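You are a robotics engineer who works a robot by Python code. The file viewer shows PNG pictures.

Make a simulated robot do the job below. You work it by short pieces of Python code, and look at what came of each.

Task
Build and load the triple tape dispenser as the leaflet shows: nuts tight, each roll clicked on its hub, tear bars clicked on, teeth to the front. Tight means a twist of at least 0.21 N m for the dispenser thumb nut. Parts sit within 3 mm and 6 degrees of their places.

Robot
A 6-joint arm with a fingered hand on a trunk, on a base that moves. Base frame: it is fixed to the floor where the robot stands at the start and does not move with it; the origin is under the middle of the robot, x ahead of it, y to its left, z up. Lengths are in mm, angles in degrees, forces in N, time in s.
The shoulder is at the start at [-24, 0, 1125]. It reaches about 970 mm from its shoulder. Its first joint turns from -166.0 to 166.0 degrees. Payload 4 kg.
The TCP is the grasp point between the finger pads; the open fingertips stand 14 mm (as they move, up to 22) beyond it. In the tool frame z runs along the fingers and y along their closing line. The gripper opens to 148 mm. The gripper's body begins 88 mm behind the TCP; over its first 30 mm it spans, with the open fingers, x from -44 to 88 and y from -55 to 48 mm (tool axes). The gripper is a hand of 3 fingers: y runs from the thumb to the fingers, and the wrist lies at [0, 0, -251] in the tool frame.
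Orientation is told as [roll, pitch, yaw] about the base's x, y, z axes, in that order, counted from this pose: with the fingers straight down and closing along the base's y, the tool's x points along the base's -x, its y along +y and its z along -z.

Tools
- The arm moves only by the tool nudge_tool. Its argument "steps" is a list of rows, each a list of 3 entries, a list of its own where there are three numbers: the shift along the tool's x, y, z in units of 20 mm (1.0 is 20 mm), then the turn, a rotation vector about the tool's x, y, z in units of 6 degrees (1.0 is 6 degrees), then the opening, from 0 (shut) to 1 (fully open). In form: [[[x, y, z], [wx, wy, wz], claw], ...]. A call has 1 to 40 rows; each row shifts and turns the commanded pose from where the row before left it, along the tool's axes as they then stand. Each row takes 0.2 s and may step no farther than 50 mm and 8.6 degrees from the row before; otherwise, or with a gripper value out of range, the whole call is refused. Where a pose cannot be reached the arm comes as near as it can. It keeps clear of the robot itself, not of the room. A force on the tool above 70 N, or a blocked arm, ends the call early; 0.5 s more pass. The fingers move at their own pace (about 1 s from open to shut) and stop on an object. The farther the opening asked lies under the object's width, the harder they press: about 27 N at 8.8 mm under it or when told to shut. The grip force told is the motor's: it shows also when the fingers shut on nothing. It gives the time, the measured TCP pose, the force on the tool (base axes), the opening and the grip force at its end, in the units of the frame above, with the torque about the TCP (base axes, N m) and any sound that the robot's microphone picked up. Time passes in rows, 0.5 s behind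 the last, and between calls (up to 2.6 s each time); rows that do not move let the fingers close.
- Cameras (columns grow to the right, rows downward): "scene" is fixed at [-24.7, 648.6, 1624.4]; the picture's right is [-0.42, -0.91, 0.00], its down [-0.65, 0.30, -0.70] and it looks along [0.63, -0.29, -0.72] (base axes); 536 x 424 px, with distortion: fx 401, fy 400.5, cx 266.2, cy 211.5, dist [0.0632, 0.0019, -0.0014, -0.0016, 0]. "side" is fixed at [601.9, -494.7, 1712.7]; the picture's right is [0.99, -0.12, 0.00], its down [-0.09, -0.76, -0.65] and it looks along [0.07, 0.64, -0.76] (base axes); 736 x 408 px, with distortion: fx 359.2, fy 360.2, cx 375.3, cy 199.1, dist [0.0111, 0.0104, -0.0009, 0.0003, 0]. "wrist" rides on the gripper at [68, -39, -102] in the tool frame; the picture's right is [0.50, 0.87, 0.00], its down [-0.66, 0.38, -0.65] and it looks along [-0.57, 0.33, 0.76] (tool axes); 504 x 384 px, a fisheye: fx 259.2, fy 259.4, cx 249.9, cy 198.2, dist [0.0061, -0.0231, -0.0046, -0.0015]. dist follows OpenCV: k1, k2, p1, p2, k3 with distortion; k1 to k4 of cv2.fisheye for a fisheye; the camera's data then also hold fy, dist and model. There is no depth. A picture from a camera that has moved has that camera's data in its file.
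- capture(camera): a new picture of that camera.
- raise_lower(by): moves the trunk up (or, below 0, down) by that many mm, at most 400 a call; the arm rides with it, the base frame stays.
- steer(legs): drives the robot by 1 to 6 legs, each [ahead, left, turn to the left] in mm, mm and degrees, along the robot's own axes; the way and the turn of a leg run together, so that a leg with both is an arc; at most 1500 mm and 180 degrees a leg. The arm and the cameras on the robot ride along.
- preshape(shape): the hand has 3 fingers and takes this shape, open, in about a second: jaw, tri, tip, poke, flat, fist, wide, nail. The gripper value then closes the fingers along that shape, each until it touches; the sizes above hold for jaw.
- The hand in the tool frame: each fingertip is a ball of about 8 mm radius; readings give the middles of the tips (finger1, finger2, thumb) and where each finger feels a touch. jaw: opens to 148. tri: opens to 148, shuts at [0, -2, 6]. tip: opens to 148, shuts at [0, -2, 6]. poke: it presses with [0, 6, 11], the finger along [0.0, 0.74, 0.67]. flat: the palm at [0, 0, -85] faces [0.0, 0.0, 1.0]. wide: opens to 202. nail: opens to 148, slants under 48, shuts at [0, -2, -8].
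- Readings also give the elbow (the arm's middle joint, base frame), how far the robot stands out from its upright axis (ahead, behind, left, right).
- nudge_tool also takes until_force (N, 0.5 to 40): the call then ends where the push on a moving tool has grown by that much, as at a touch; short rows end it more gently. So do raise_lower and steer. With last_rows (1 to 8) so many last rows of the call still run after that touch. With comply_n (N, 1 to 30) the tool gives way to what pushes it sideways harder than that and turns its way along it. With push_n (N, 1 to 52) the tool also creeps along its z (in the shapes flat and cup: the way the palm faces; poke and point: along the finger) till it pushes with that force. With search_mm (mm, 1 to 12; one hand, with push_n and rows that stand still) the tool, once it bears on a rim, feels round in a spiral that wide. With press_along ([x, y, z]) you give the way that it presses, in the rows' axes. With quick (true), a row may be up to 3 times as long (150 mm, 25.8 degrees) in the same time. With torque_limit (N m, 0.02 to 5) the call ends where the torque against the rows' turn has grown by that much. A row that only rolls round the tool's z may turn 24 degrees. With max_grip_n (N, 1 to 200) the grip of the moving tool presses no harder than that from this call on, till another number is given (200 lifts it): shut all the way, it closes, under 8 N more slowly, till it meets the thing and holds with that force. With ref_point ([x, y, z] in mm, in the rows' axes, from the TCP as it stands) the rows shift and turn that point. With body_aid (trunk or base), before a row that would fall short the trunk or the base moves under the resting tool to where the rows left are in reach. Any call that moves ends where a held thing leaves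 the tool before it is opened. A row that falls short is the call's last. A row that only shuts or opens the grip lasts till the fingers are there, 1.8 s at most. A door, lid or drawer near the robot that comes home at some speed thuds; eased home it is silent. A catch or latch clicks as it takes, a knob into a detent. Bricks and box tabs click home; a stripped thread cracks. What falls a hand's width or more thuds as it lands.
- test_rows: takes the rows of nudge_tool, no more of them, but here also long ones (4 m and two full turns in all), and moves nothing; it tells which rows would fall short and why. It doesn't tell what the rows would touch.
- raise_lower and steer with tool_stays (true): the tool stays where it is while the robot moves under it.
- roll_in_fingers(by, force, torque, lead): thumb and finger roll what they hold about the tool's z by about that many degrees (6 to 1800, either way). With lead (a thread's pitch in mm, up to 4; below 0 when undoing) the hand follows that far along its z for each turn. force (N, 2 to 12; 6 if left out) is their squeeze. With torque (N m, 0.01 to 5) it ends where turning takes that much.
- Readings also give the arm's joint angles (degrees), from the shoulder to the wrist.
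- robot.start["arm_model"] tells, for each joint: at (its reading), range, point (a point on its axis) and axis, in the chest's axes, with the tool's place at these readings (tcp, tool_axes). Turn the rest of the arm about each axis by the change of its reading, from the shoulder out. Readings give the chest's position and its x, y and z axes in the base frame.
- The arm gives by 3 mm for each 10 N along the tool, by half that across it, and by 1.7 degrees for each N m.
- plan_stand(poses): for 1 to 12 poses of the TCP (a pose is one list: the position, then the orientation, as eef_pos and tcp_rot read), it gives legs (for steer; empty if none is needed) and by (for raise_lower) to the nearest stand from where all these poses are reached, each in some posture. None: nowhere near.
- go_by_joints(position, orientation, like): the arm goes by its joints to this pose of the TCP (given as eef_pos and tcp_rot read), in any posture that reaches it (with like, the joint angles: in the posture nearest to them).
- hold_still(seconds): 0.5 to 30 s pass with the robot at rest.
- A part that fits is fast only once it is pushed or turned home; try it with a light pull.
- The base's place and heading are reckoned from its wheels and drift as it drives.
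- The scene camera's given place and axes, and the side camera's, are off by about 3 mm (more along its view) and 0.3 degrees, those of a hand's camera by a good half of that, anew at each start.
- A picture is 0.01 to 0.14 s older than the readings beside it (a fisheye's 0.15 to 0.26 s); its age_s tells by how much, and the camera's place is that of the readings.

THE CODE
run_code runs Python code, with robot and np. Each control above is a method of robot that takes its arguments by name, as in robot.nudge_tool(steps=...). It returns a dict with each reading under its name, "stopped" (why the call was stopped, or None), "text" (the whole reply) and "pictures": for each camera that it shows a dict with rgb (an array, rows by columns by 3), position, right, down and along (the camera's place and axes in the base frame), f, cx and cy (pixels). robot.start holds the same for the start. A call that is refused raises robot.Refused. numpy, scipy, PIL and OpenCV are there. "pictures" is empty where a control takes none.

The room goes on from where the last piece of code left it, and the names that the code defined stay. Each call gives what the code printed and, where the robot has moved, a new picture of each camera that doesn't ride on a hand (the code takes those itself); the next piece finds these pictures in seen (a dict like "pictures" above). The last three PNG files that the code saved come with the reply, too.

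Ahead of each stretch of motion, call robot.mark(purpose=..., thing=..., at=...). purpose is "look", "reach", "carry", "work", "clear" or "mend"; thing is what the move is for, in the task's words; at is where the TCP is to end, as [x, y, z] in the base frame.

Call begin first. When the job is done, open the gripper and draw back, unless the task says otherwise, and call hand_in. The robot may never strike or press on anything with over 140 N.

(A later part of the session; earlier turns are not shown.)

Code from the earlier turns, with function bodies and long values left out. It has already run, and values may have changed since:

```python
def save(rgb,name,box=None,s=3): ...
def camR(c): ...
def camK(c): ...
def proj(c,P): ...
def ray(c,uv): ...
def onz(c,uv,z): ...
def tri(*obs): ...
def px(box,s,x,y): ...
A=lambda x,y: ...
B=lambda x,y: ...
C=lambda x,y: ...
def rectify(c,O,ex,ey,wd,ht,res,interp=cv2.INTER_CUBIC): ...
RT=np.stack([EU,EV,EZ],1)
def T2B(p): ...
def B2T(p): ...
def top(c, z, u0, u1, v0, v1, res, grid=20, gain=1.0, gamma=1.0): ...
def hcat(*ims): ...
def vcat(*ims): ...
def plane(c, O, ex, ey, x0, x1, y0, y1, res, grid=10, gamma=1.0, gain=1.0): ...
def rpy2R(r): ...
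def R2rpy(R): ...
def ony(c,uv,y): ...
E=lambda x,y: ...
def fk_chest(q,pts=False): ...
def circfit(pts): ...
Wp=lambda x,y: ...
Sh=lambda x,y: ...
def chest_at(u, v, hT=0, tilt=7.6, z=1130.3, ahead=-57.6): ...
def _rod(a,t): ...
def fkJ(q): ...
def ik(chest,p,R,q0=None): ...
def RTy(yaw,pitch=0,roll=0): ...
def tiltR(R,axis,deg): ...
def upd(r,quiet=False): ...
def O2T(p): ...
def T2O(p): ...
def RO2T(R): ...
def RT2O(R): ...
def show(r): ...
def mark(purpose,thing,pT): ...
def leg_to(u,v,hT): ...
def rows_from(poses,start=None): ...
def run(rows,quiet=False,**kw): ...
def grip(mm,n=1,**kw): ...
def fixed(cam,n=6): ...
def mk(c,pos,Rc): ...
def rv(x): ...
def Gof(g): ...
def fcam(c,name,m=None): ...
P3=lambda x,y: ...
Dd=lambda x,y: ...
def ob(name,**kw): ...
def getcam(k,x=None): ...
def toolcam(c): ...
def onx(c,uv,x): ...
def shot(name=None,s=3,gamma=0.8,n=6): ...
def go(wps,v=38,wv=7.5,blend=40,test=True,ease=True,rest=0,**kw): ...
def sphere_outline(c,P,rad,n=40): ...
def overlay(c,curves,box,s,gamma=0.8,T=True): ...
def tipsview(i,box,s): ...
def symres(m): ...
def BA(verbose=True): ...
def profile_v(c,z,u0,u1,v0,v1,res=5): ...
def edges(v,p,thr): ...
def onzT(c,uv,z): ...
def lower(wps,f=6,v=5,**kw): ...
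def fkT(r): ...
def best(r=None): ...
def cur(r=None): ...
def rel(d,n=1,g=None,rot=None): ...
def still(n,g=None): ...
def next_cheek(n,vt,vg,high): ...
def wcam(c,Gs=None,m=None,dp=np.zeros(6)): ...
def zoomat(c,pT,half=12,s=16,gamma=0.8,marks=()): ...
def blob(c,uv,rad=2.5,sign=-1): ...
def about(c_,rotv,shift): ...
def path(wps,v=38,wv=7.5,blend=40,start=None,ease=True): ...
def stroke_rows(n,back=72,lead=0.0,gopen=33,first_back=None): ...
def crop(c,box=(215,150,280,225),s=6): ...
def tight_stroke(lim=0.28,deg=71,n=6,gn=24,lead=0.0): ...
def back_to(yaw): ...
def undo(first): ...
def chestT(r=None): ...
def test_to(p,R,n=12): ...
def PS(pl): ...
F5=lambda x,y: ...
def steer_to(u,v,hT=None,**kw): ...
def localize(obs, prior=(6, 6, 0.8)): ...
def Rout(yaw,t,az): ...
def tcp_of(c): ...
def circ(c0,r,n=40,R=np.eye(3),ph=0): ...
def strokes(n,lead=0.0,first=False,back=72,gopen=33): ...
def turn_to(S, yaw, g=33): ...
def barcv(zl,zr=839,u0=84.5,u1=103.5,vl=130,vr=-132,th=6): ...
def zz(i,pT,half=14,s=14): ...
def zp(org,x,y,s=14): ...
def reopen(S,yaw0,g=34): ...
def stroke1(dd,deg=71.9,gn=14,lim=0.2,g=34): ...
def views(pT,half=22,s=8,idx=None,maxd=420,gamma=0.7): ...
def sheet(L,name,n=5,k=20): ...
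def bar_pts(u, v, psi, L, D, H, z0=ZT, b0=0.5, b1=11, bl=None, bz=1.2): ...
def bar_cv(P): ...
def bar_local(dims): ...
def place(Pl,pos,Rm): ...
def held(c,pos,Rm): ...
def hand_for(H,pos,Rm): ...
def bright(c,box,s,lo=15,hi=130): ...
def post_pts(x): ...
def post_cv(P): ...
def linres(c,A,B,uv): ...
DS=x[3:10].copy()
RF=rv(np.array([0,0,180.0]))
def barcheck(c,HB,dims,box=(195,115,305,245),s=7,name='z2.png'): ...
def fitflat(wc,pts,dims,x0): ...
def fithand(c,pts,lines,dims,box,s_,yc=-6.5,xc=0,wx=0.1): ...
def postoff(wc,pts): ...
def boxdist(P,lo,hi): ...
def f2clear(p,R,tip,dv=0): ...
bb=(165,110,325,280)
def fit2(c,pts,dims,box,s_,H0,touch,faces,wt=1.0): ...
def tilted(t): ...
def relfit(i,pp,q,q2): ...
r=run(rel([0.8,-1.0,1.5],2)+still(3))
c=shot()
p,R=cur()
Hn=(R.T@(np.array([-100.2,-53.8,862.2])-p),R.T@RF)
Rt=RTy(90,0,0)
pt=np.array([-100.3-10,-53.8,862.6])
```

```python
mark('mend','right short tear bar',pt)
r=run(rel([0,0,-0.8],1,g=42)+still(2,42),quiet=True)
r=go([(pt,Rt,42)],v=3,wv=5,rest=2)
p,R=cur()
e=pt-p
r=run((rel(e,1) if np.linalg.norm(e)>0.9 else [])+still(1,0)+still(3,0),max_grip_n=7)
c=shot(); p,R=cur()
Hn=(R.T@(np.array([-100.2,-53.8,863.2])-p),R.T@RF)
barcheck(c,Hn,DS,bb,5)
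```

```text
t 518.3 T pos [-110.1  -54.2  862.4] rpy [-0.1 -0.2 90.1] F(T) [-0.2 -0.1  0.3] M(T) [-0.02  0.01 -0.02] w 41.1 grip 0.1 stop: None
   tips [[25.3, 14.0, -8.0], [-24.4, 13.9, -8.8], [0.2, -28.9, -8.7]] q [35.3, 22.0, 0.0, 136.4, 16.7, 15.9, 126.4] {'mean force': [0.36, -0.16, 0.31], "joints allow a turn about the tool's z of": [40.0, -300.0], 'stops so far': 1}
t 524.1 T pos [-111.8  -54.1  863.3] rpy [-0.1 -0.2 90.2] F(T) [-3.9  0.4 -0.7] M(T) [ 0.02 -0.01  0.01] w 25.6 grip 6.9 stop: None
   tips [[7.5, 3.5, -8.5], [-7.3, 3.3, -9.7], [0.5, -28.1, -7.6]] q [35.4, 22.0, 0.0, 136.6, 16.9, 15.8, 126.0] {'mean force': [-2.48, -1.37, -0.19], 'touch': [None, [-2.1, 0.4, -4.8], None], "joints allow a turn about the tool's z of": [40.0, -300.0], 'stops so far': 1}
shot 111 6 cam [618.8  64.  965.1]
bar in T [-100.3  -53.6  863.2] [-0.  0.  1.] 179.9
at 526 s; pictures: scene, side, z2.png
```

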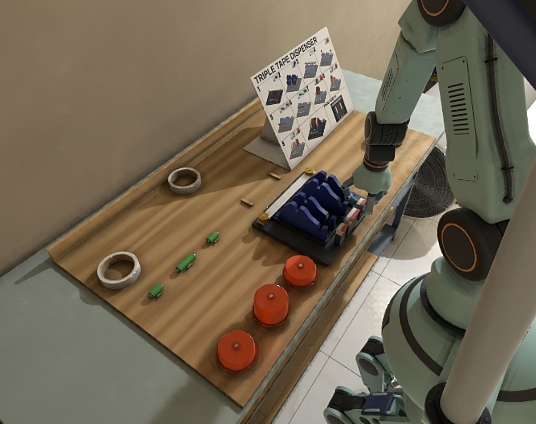

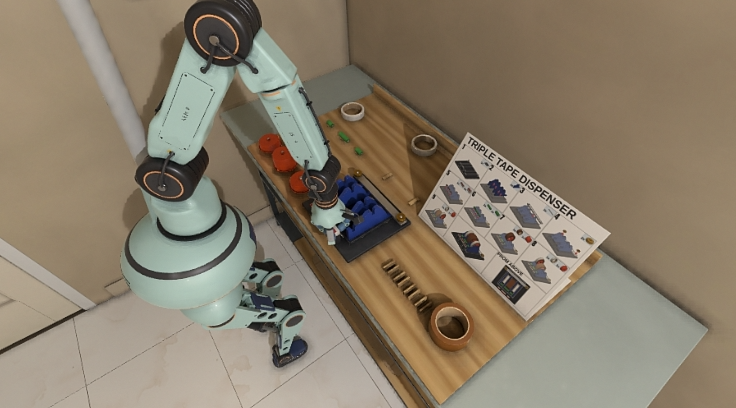

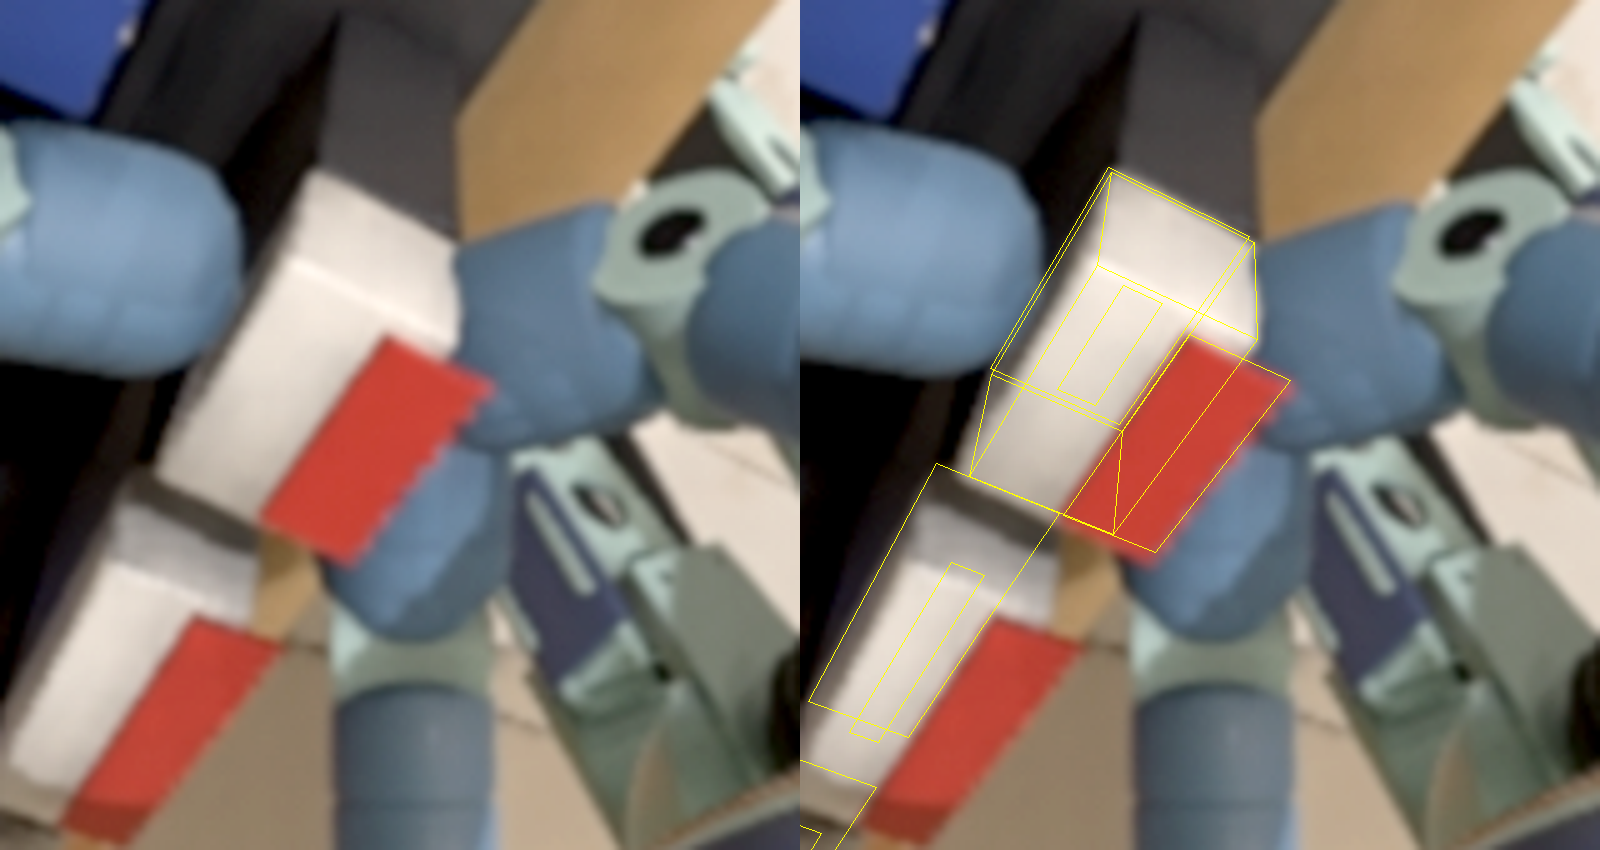

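```python
r=run(rel([-0.8,0,0.3],1)+still(4),max_grip_n=10)
c=shot(); p,R=cur()
Hn=(R.T@(np.array([-100.2,-53.8,863.2])-p),R.T@RF)
barcheck(c,Hn,DS,bb,5)
```

```text
t 529.5 T pos [-112.4  -54.5  863.6] rpy [-0.1 -0.2 90.2] F(T) [-3.7 -0.6 -0.3] M(T) [ 0.01 -0.02  0.04] w 25.3 grip 10.2 stop: None
   tips [[7.5, 3.5, -8.5], [-5.6, 1.7, -8.8], [0.5, -26.6, -8.6]] q [35.5, 21.9, 0.0, 136.6, 16.8, 16.0, 126.1] {'mean force': [-3.31, -1.16, 0.41], 'touch': [None, [-2.8, 0.2, -5.4], [0.9, -20.4, -9.6]], "joints allow a turn about the tool's z of": [40.0, -300.0], 'stops so far': 1}
shot 112 6 cam [619.6  63.4 966.2]
bar in T [-100.1  -53.7  863.4] [-0.  0.  1.] -180.0
at 530 s; pictures: scene, side, z2.png
```

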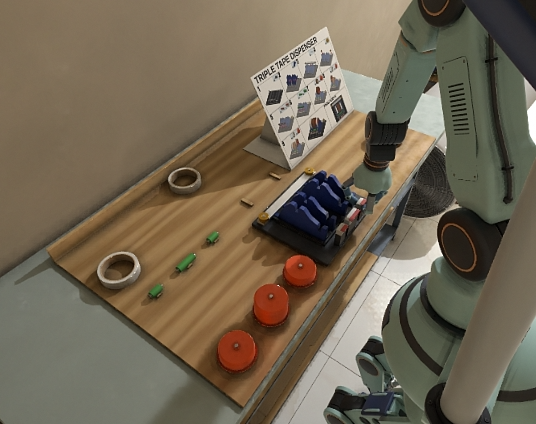

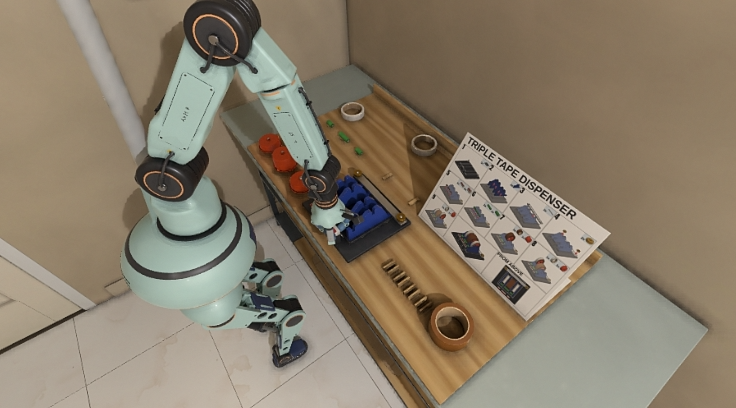

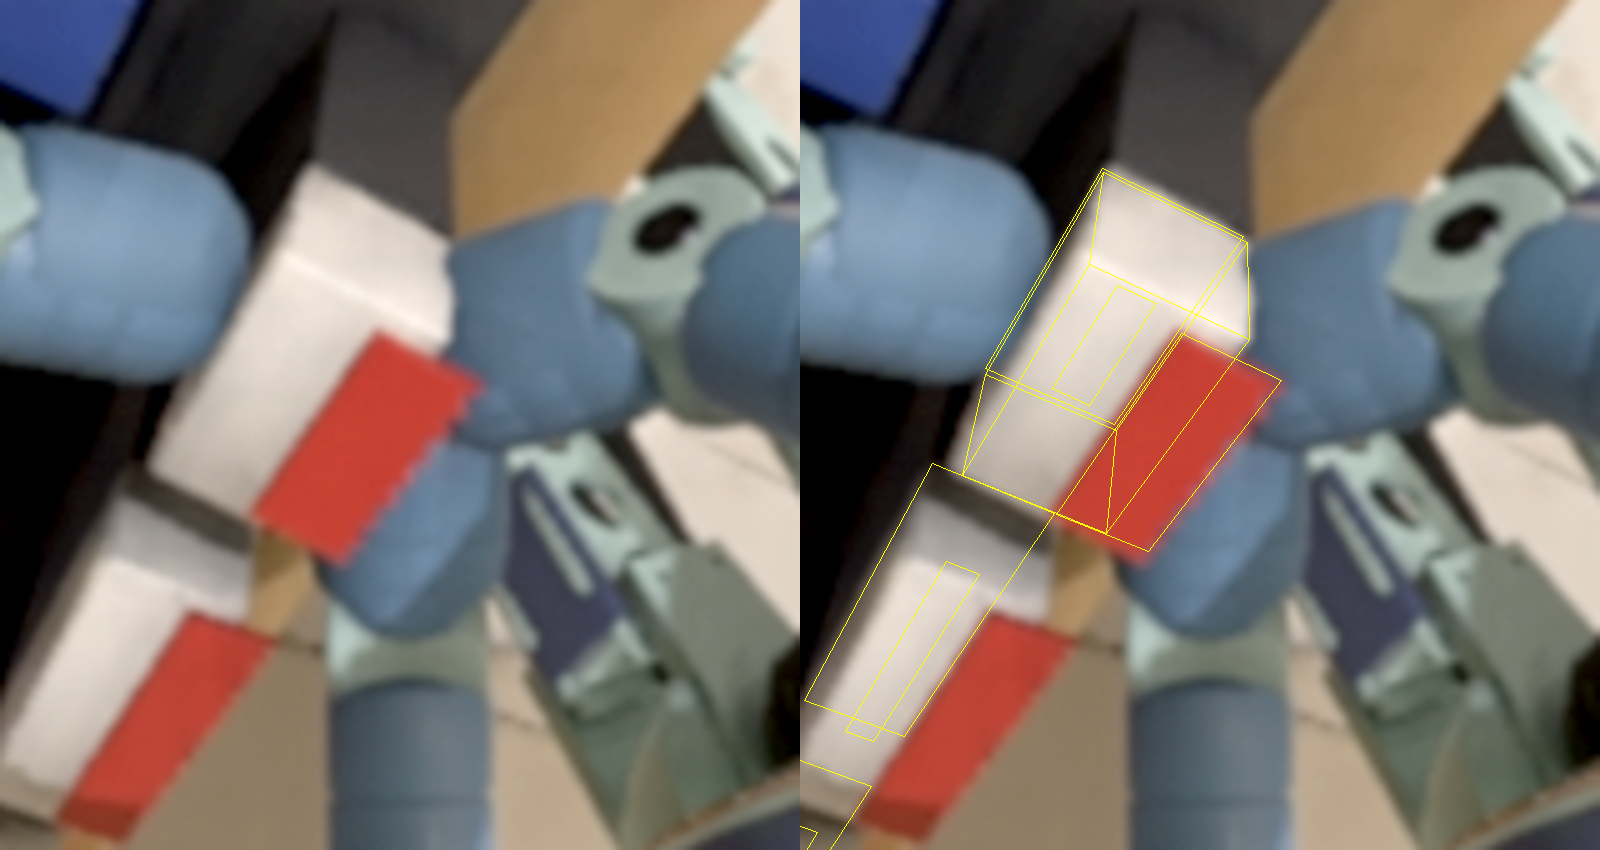

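```python
r=run(rel([-1.2,0,2.0],2)+still(2))
c=shot(); p,R=cur()
Hn=(R.T@(np.array([-100.2,-53.8,865.2])-p),R.T@RF)
barcheck(c,Hn,DS,bb,5)
```

```text
t 530.4 T pos [-113.3  -55.1  865.9] rpy [-0.1 -0.2 90.2] F(T) [-0.4  0.6 -1. ] M(T) [-0.03 -0.02  0.01] w 25.2 grip 10.1 stop: None
   tips [[7.5, 1.9, -9.5], [-5.9, 0.6, -8.7], [0.6, -26.8, -8.2]] q [35.7, 21.5, 0.0, 136.8, 16.7, 16.1, 126.0] {'mean force': [-0.24, 1.12, -0.06], 'touch': [None, None, [0.3, -21.6, -9.0]], "joints allow a turn about the tool's z of": [40.0, -300.0], 'stops so far': 1}
shot 113 6 cam [617.5  62.3 967.8]
bar in T [-100.5  -53.6  865.2] [-0.  0.  1.] -180.0
at 530 s; pictures: scene, side, z2.png
```

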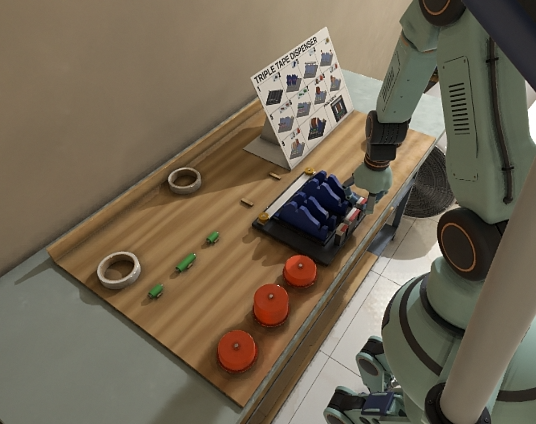

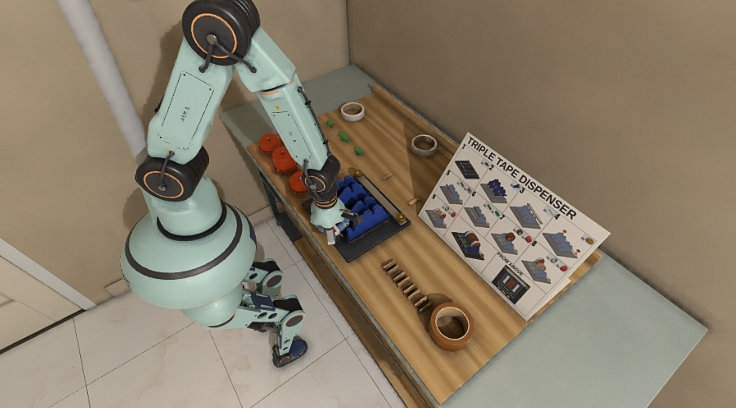

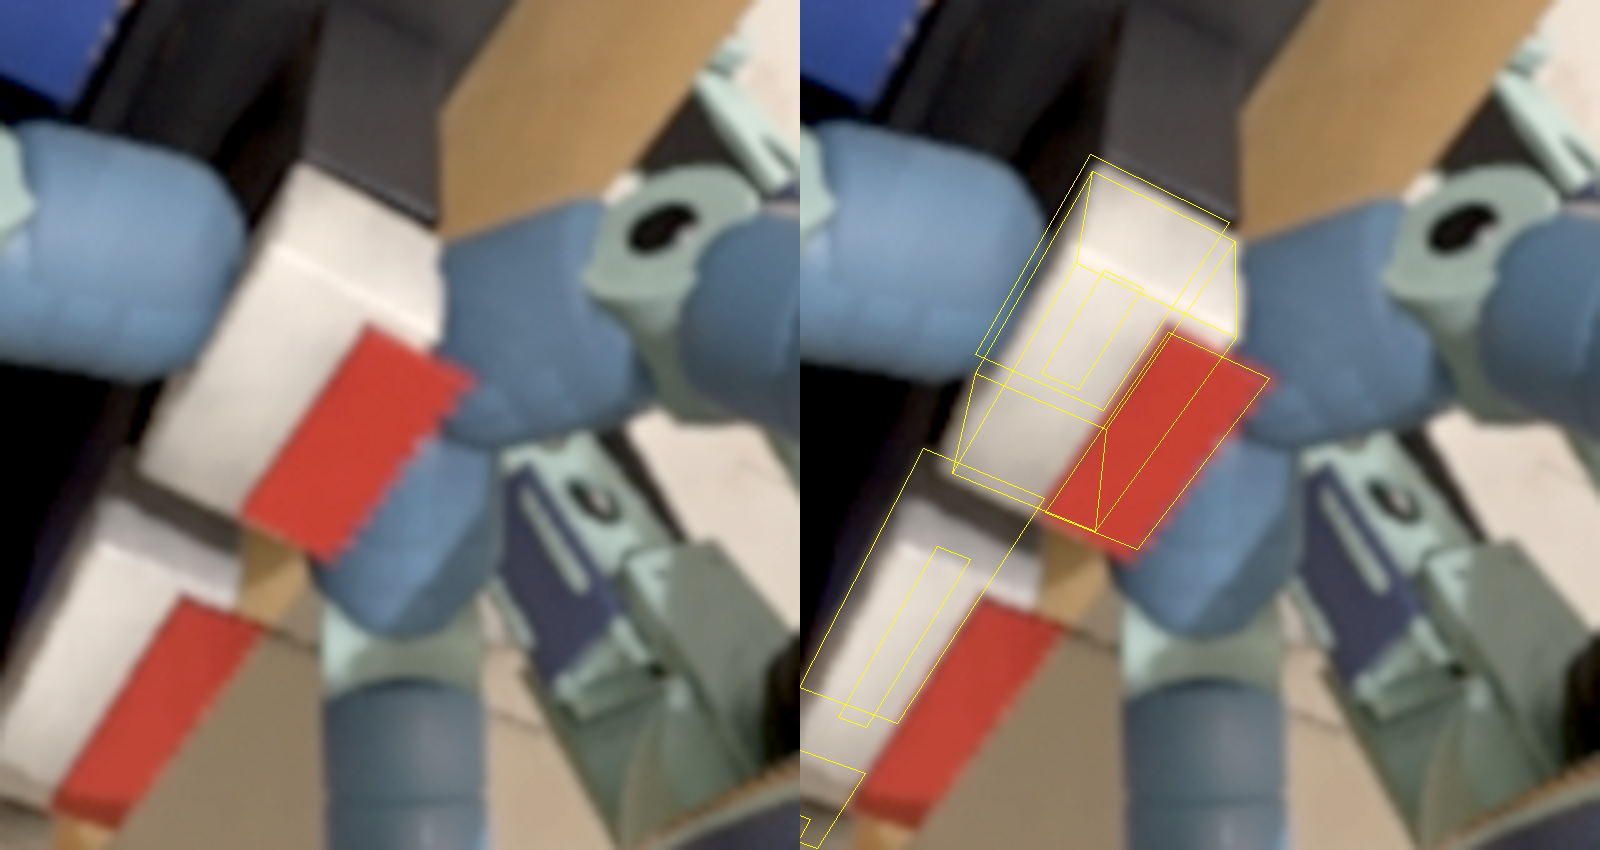

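```python
pA,RA=cur(); cA=c
r=run(rel([0,0,22],4)+still(1)+rel([0,0,-15],4)+still(3))
c=shot(); p,R=cur()
Hn=(RA.T@(np.array([-100.2,-53.8,865.2])-pA),RA.T@RF)
barcheck(c,Hn,DS,bb,5)
```

```text
t 532.9 T pos [-111.6  -55.1  873.2] rpy [-0.1 -0.2 90.2] F(T) [-0.2  0.  -0.1] M(T) [ 0.01  0.03 -0.01] w 25.0 grip 9.7 stop: None
   tips [[7.5, 1.9, -9.5], [-5.9, 0.6, -8.7], [0.6, -26.8, -8.2]] q [35.6, 20.3, 0.0, 136.6, 15.3, 17.4, 127.5] {'mean force': [-0.05, -0.26, -0.14], 'touch': [None, None, [-0.1, -20.5, -8.8]], "joints allow a turn about the tool's z of": [40.0, -300.0], 'stops so far': 1}
shot 114 6 cam [619.5  63.1 975.1]
bar in T [-98.7 -53.6 872.6] [-0.  0.  1.] 180.0
at 533 s; pictures: scene, side, z2.png
```

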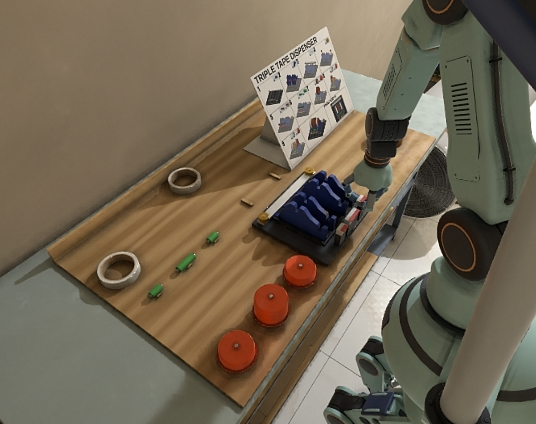

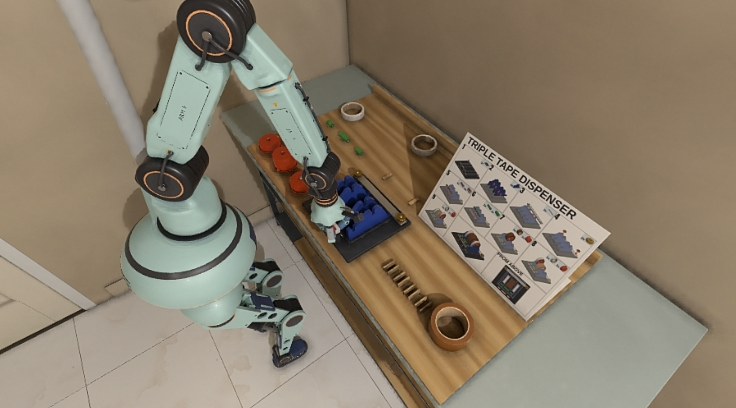

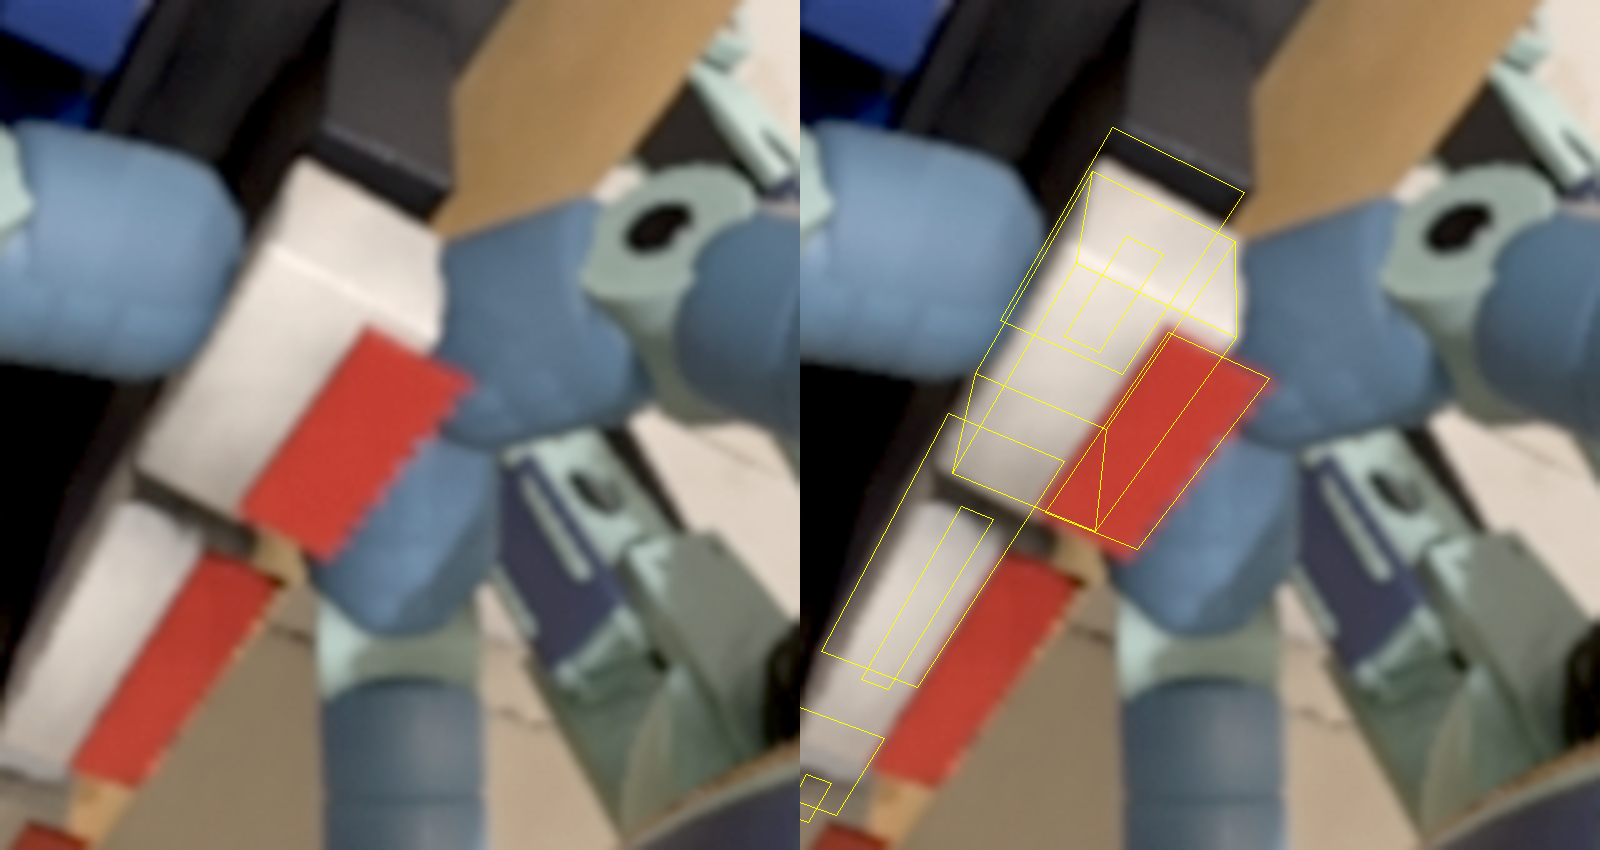

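```python
mark('work','right short tear bar',pA-[0,0,3])
r=run(rel([-1.7,0,-1.0],2)+still(2),quiet=False)
p,R=cur(); down=[float(x) for x in R.T@[0,0,-1]]
e=(pA-p)*[1,1,0]; print(e)
r=run((rel(e,1) if np.linalg.norm(e)>0.6 else [])+still(8),push_n=3,press_along=down)
c=shot(); p,R=cur()
barcheck(c,Hn,DS,bb,5)
```

```text
t 533.8 T pos [-114.   -55.6  871.9] rpy [-0.1 -0.2 90.2] F(T) [ 0.5 -0.2 -0.7] M(T) [-0.   -0.01 -0.02] w 25.0 grip 9.9 stop: None
   tips [[7.5, 1.9, -9.5], [-5.9, 0.6, -8.7], [0.6, -26.8, -8.2]] q [35.9, 20.4, 0.0, 136.9, 15.7, 17.1, 126.8] {'mean force': [-0.14, -0.09, 0.3], 'touch': [None, None, [0.0, -20.9, -9.0]], "joints allow a turn about the tool's z of": [40.0, -300.0], 'stops so far': 1}
[ 0.77  0.48 -0.  ]
t 535.9 T pos [-113.3  -54.7  864.2] rpy [-0.1 -0.2 90.2] F(T) [-1.2  0.2 -1. ] M(T) [-0.02 -0.04  0.01] w 25.0 grip 9.8 stop: None
   tips [[7.5, 1.9, -9.5], [-5.9, 0.6, -8.7], [0.6, -26.8, -8.2]] q [35.6, 21.7, 0.0, 136.8, 16.9, 15.9, 125.8] {'mean force': [0.07, 0.13, 0.12], 'touch': [None, None, [0.2, -21.5, -8.8]], "joints allow a turn about the tool's z of": [50.0, -300.0], 'stops so far': 1}
shot 115 6 cam [618.8  63.  966.9]
bar in T [-100.1  -53.3  863.7] [-0.  0.  1.] 180.0
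at 536 s; pictures: scene, side, z2.png
```

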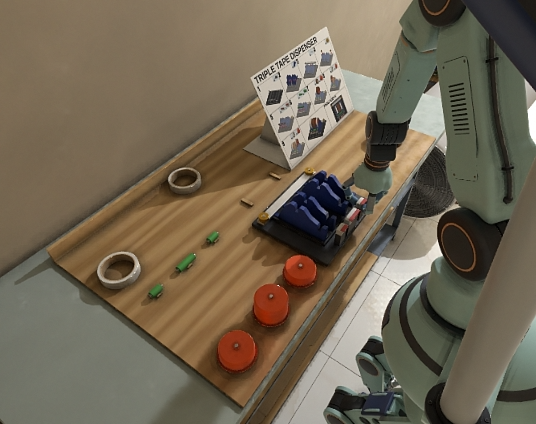

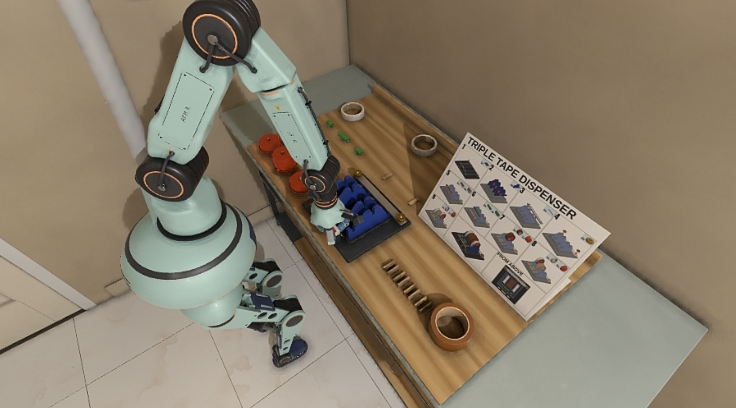

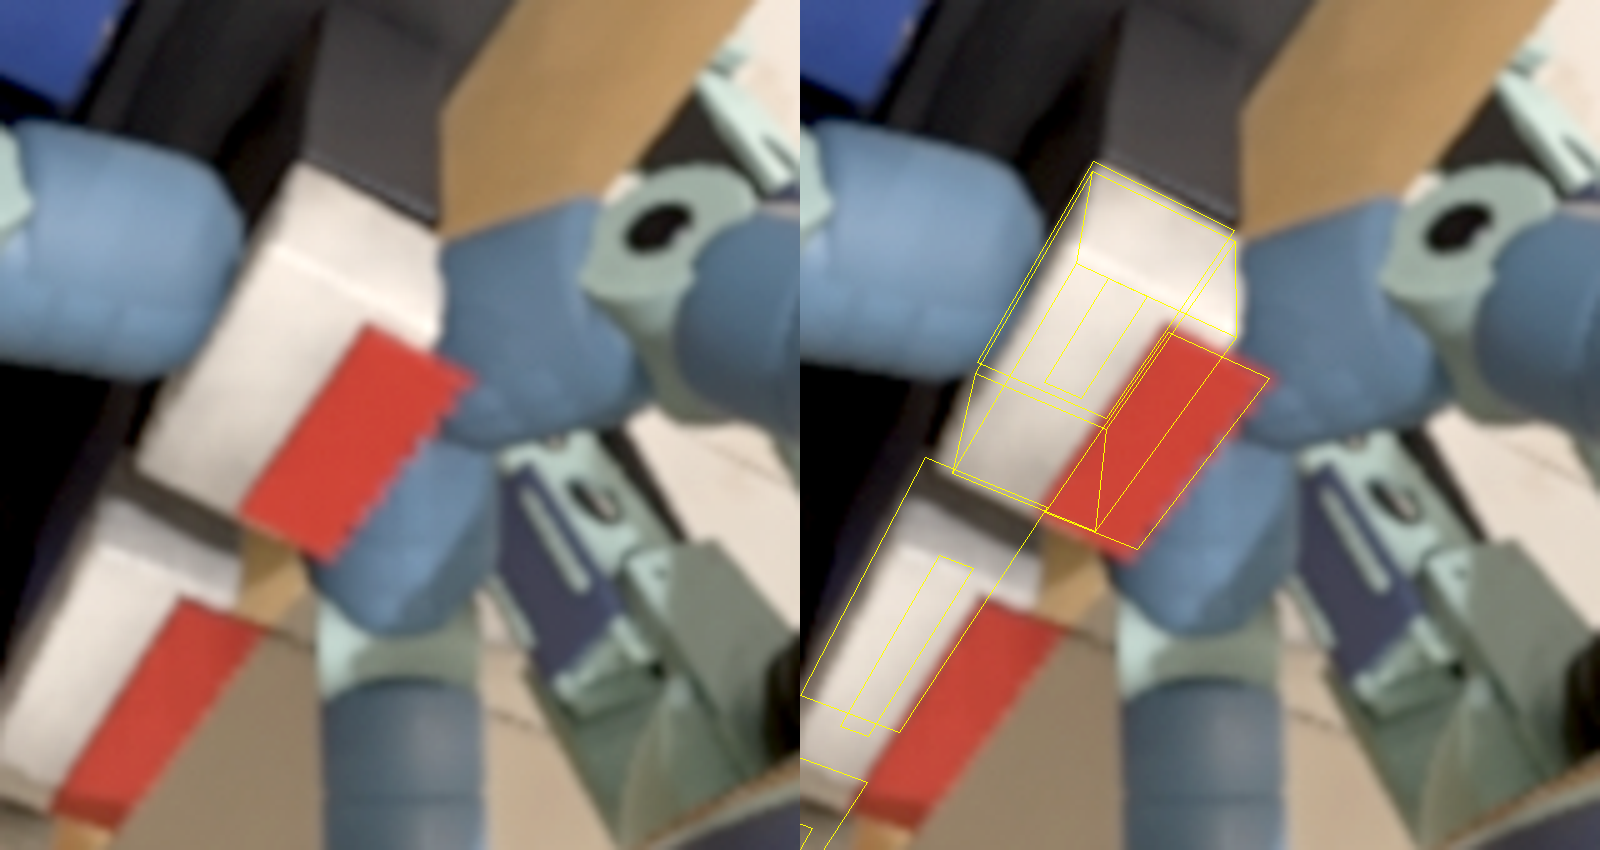

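```python
r=run(still(7),push_n=7,press_along=down,max_grip_n=14)
if not r.get('heard'):
    r=run(still(7),push_n=14,press_along=down)
c=shot(); p,R=cur()
barcheck(c,Hn,DS,bb,5)
```

```text
t 537.5 T pos [-114.1  -54.1  859.7] rpy [-0.3 -0.1 90.3] F(T) [-0.9  0.8  5.9] M(T) [-0.04 -0.07  0.01] w 25.0 grip 13.6 stop: None
   tips [[6.7, 1.0, -10.0], [-5.2, 0.8, -9.9], [0.0, -27.3, -10.4]] q [35.6, 22.5, 0.0, 137.0, 18.2, 14.9, 124.5] {'mean force': [-0.66, -0.2, 3.66], 'touch': [None, None, [0.7, -20.9, -10.0]], "joints allow a turn about the tool's z of": [50.0, -300.0], 'heard': 'snap', 'stops so far': 1}
shot 116 6 cam [617.   62.3 962.3]
bar in T [-101.2  -52.7  859.2] [-0.  0.  1.] 180.0
at 538 s; pictures: scene, side, z2.png
```

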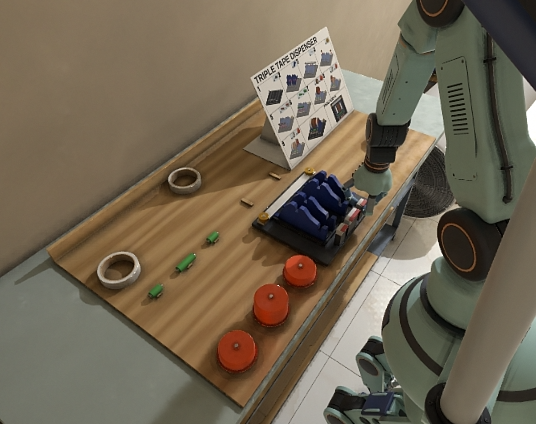

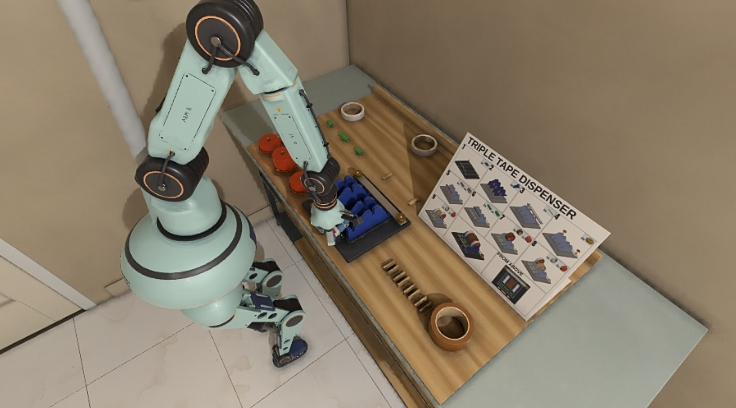

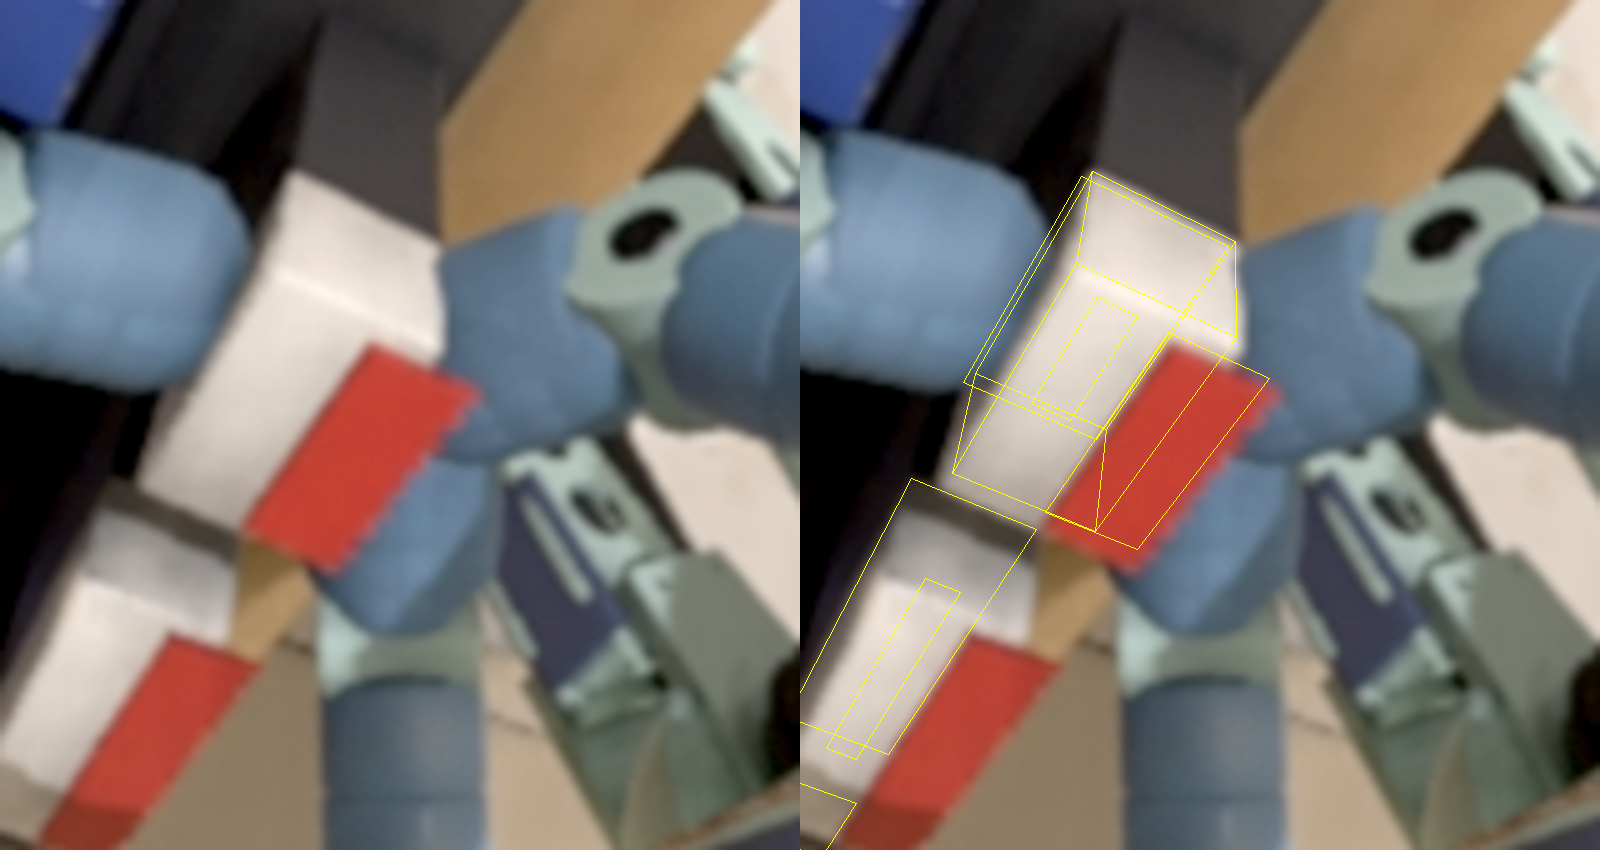

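```python
def fz(r): return (RT.T@np.array(r['mean force'])).round(1)
r=run(rel([0,0,4.0],2)+still(3),quiet=True); print(fz(r),r.get('heard'),cur()[0].round(1))
for i in range(4):
    if r.get('heard') or fz(r)[2]<-4.3: break
    r=run(rel([0,0,0.7],1)+still(3),quiet=True); print(fz(r),r.get('heard'),cur()[0].round(1))
```

```text
[-0.7  0.7 -3. ] None [-113.7  -54.5  861.1]
[-0.5 -0.1  0. ] pop [-113.7  -54.4  862.8]
at 540 s; pictures: scene, side
```

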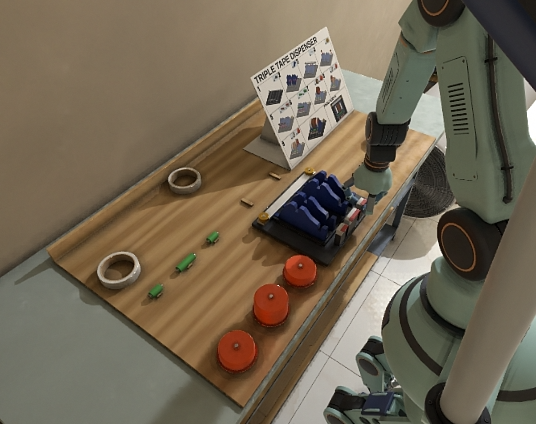

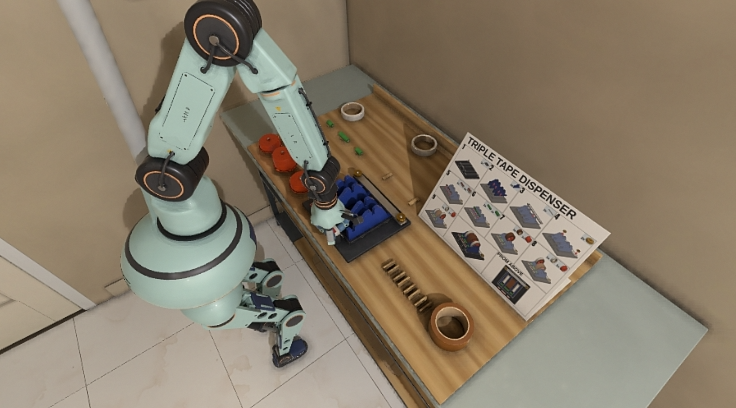

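```python
mark('mend','right short tear bar',pA+[0,0,6])
r=run(rel([0,0,24],4)+rel([-0.8,0,-14.5],4)+still(2),max_grip_n=10)
p,R=cur(); down=[float(x) for x in R.T@[0,0,-1]]
e=(np.array([-113.4,-54.8,0])-p)*[1,1,0]; print(e)
if np.linalg.norm(e)>0.9:
    r=run(rel(e*0.75,1)+still(2)); p,R=cur(); e=(np.array([-113.4,-54.8,0])-p)*[1,1,0]; print(e)
mark('work','right short tear bar',pA-[0,0,5])
r=run((rel(e*0.8,1) if np.linalg.norm(e)>0.5 else [])+still(8),push_n=3,press_along=down)
c=shot(); p,R=cur()
barcheck(c,Hn,DS,bb,5)
```

```text
t 541.6 T pos [-113.2  -54.5  872. ] rpy [-0.1  0.  90.2] F(T) [ 0.1  0.4 -0.3] M(T) [ 0.    0.04 -0.04] w 24.5 grip 10.0 stop: None
   tips [[5.1, 0.9, -10.3], [-4.6, 0.8, -10.0], [0.1, -28.3, -8.8]] q [35.7, 20.4, 0.0, 136.8, 15.6, 17.2, 127.0] {'mean force': [0.27, 0.2, 0.08], 'touch': [None, None, [0.7, -21.8, -9.0]], "joints allow a turn about the tool's z of": [40.0, -300.0], 'stops so far': 1}
[-0.18 -0.3  -0.  ]
t 543.6 T pos [-114.2  -54.7  865.3] rpy [-0.1  0.  90.2] F(T) [-0.1  0.8  1.1] M(T) [-0.01 -0.    0.03] w 24.5 grip 10.2 stop: None
   tips [[5.1, 0.9, -10.3], [-4.6, 0.8, -10.0], [0.1, -28.3, -8.8]] q [35.8, 21.5, 0.0, 136.9, 16.8, 16.1, 125.7] {'mean force': [-0.08, 0.02, 0.23], 'touch': [None, None, [0.1, -21.7, -7.9]], "joints allow a turn about the tool's z of": [50.0, -300.0], 'stops so far': 1}
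shot 117 6 cam [617.8  61.3 968. ]
bar in T [-101.2  -53.5  864.9] [-0.  0.  1.] 179.9
at 544 s; pictures: scene, side, z2.png
```

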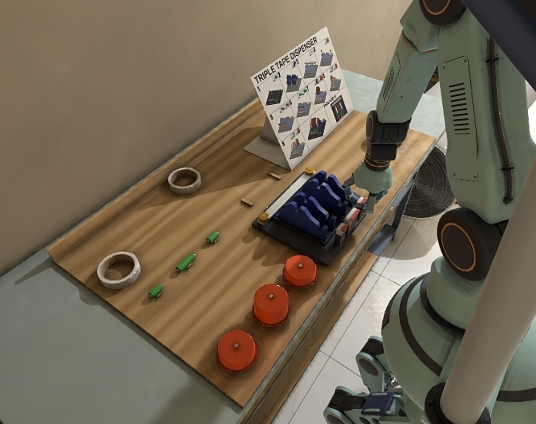

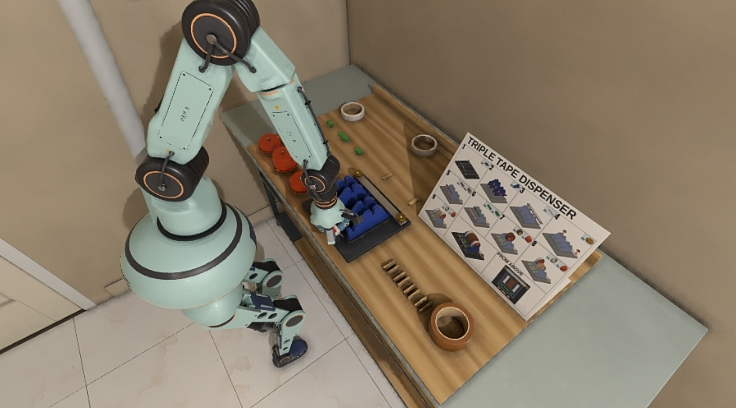

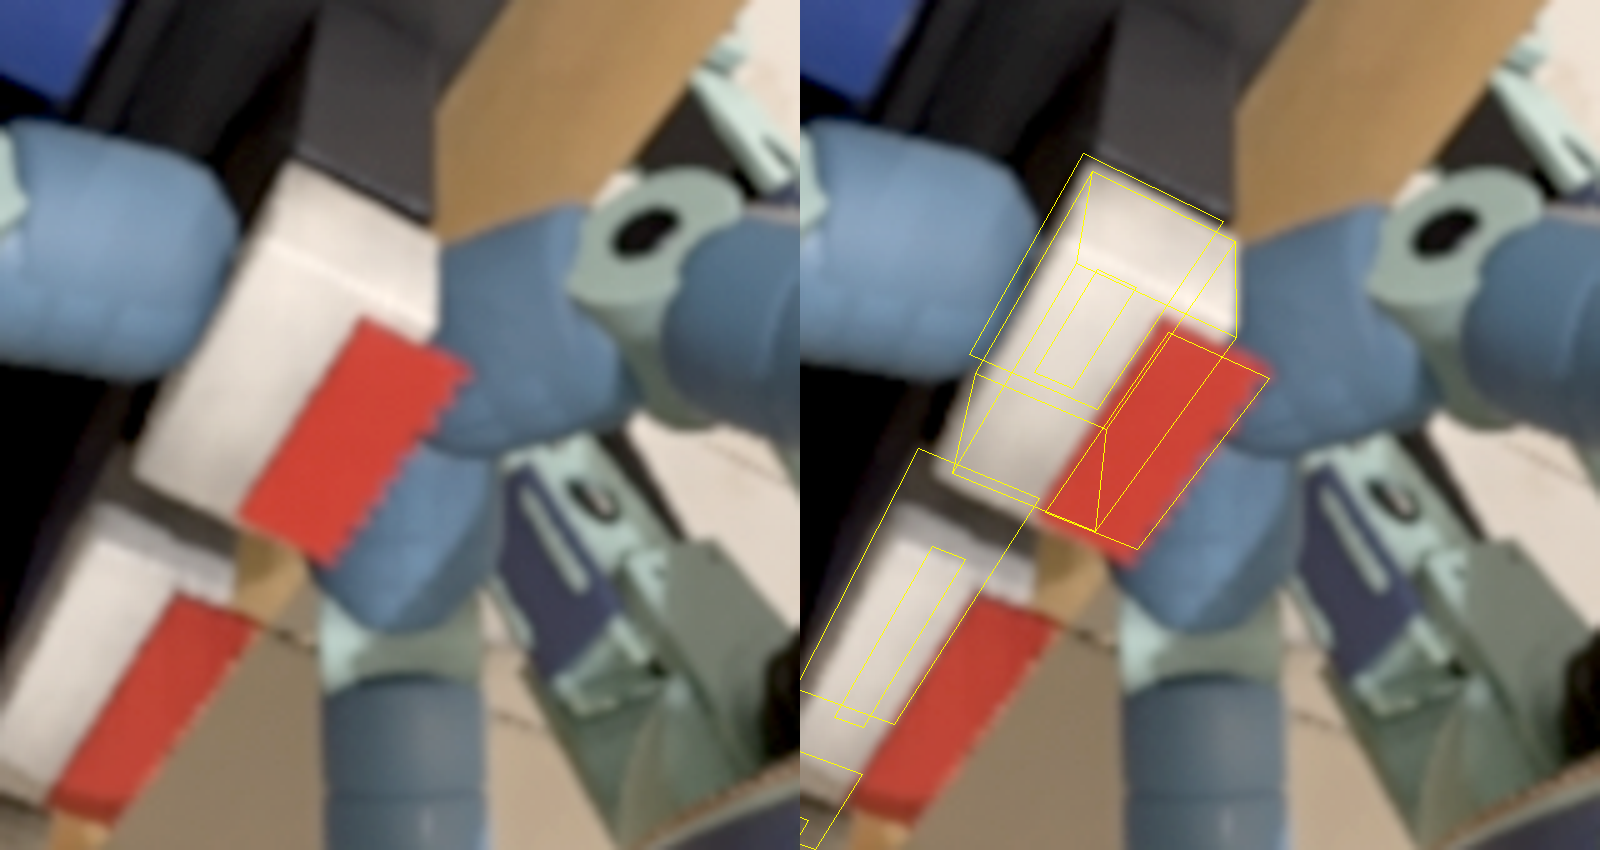

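```python
r=run(still(10),push_n=10,press_along=down,max_grip_n=12)
print(r.get('heard'))
if r.get('heard')=='snap':
    r=run(rel([0,0,3.3],2)+still(3),quiet=True); print(fz(r),r.get('heard'),cur()[0].round(1))
    for i in range(3):
        f=fz(r)[2]
        if r.get('heard') or f<-1.3: break
        r=run(rel([0,0,min(1.3,(f+1.8)/2.4)],1)+still(3),quiet=True); print(fz(r),r.get('heard'),cur()[0].round(1))
```

```text
t 545.9 T pos [-114.5  -54.4  859.2] rpy [-0.4  0.  90.2] F(T) [-0.8  0.4 12.1] M(T) [ 0.02 -0.11 -0.01] w 25.2 grip 11.8 stop: None
   tips [[6.7, 0.9, -11.0], [-4.9, 0.0, -10.8], [0.3, -27.2, -10.1]] q [35.7, 22.6, 0.0, 137.0, 18.8, 14.7, 123.8] {'mean force': [-1.52, 0.35, 6.75], 'touch': [None, [-2.1, -3.3, -5.9], [0.6, -20.9, -10.0]], "joints allow a turn about the tool's z of": [50.0, -300.0], 'heard': 'snap', 'stops so far': 1}
snap
[-0.9  1.5  3.8] pop [-114.4  -54.8  859.8]
at 547 s; pictures: scene, side
```

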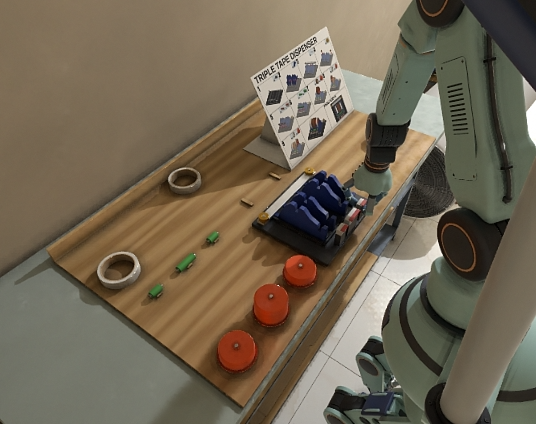

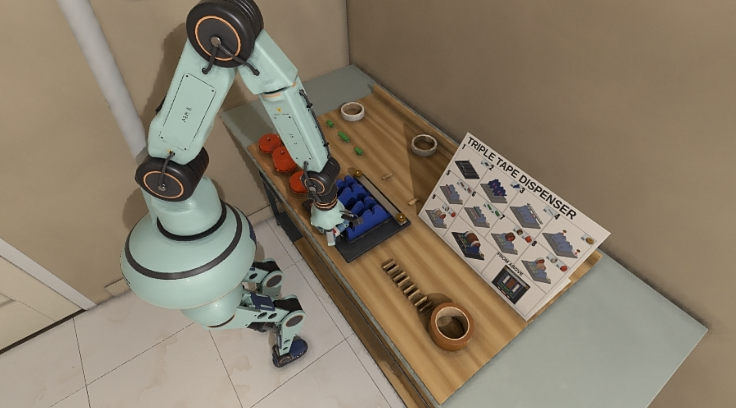

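```python
mark('mend','right short tear bar',pA)
r=run(rel([0,0,27.5],5)+rel([-0.6,0,-13.3],4)+still(2),max_grip_n=10)
c=shot(); p,R=cur(); down=[float(x) for x in R.T@[0,0,-1]]
barcheck(c,Hn,DS,bb,5)
```

```text
t 549.3 T pos [-115.2  -54.3  873.7] rpy [-0.2 -0.1 90.2] F(T) [0.  0.7 0.1] M(T) [-0.02 -0.05  0.  ] w 24.7 grip 9.6 stop: None
   tips [[5.7, 1.2, -8.8], [-4.6, 1.4, -10.5], [-0.3, -28.1, -9.1]] q [35.9, 20.1, 0.0, 137.1, 15.6, 17.2, 126.9] {'mean force': [0.72, 0.42, -0.14], 'touch': [None, None, [-0.2, -21.8, -9.6]], "joints allow a turn about the tool's z of": [40.0, -300.0], 'stops so far': 1}
shot 118 6 cam [617.3  61.6 975.6]
bar in T [-102.1  -53.1  873. ] [-0.  0.  1.] 179.9
at 549 s; pictures: scene, side, z2.png
```

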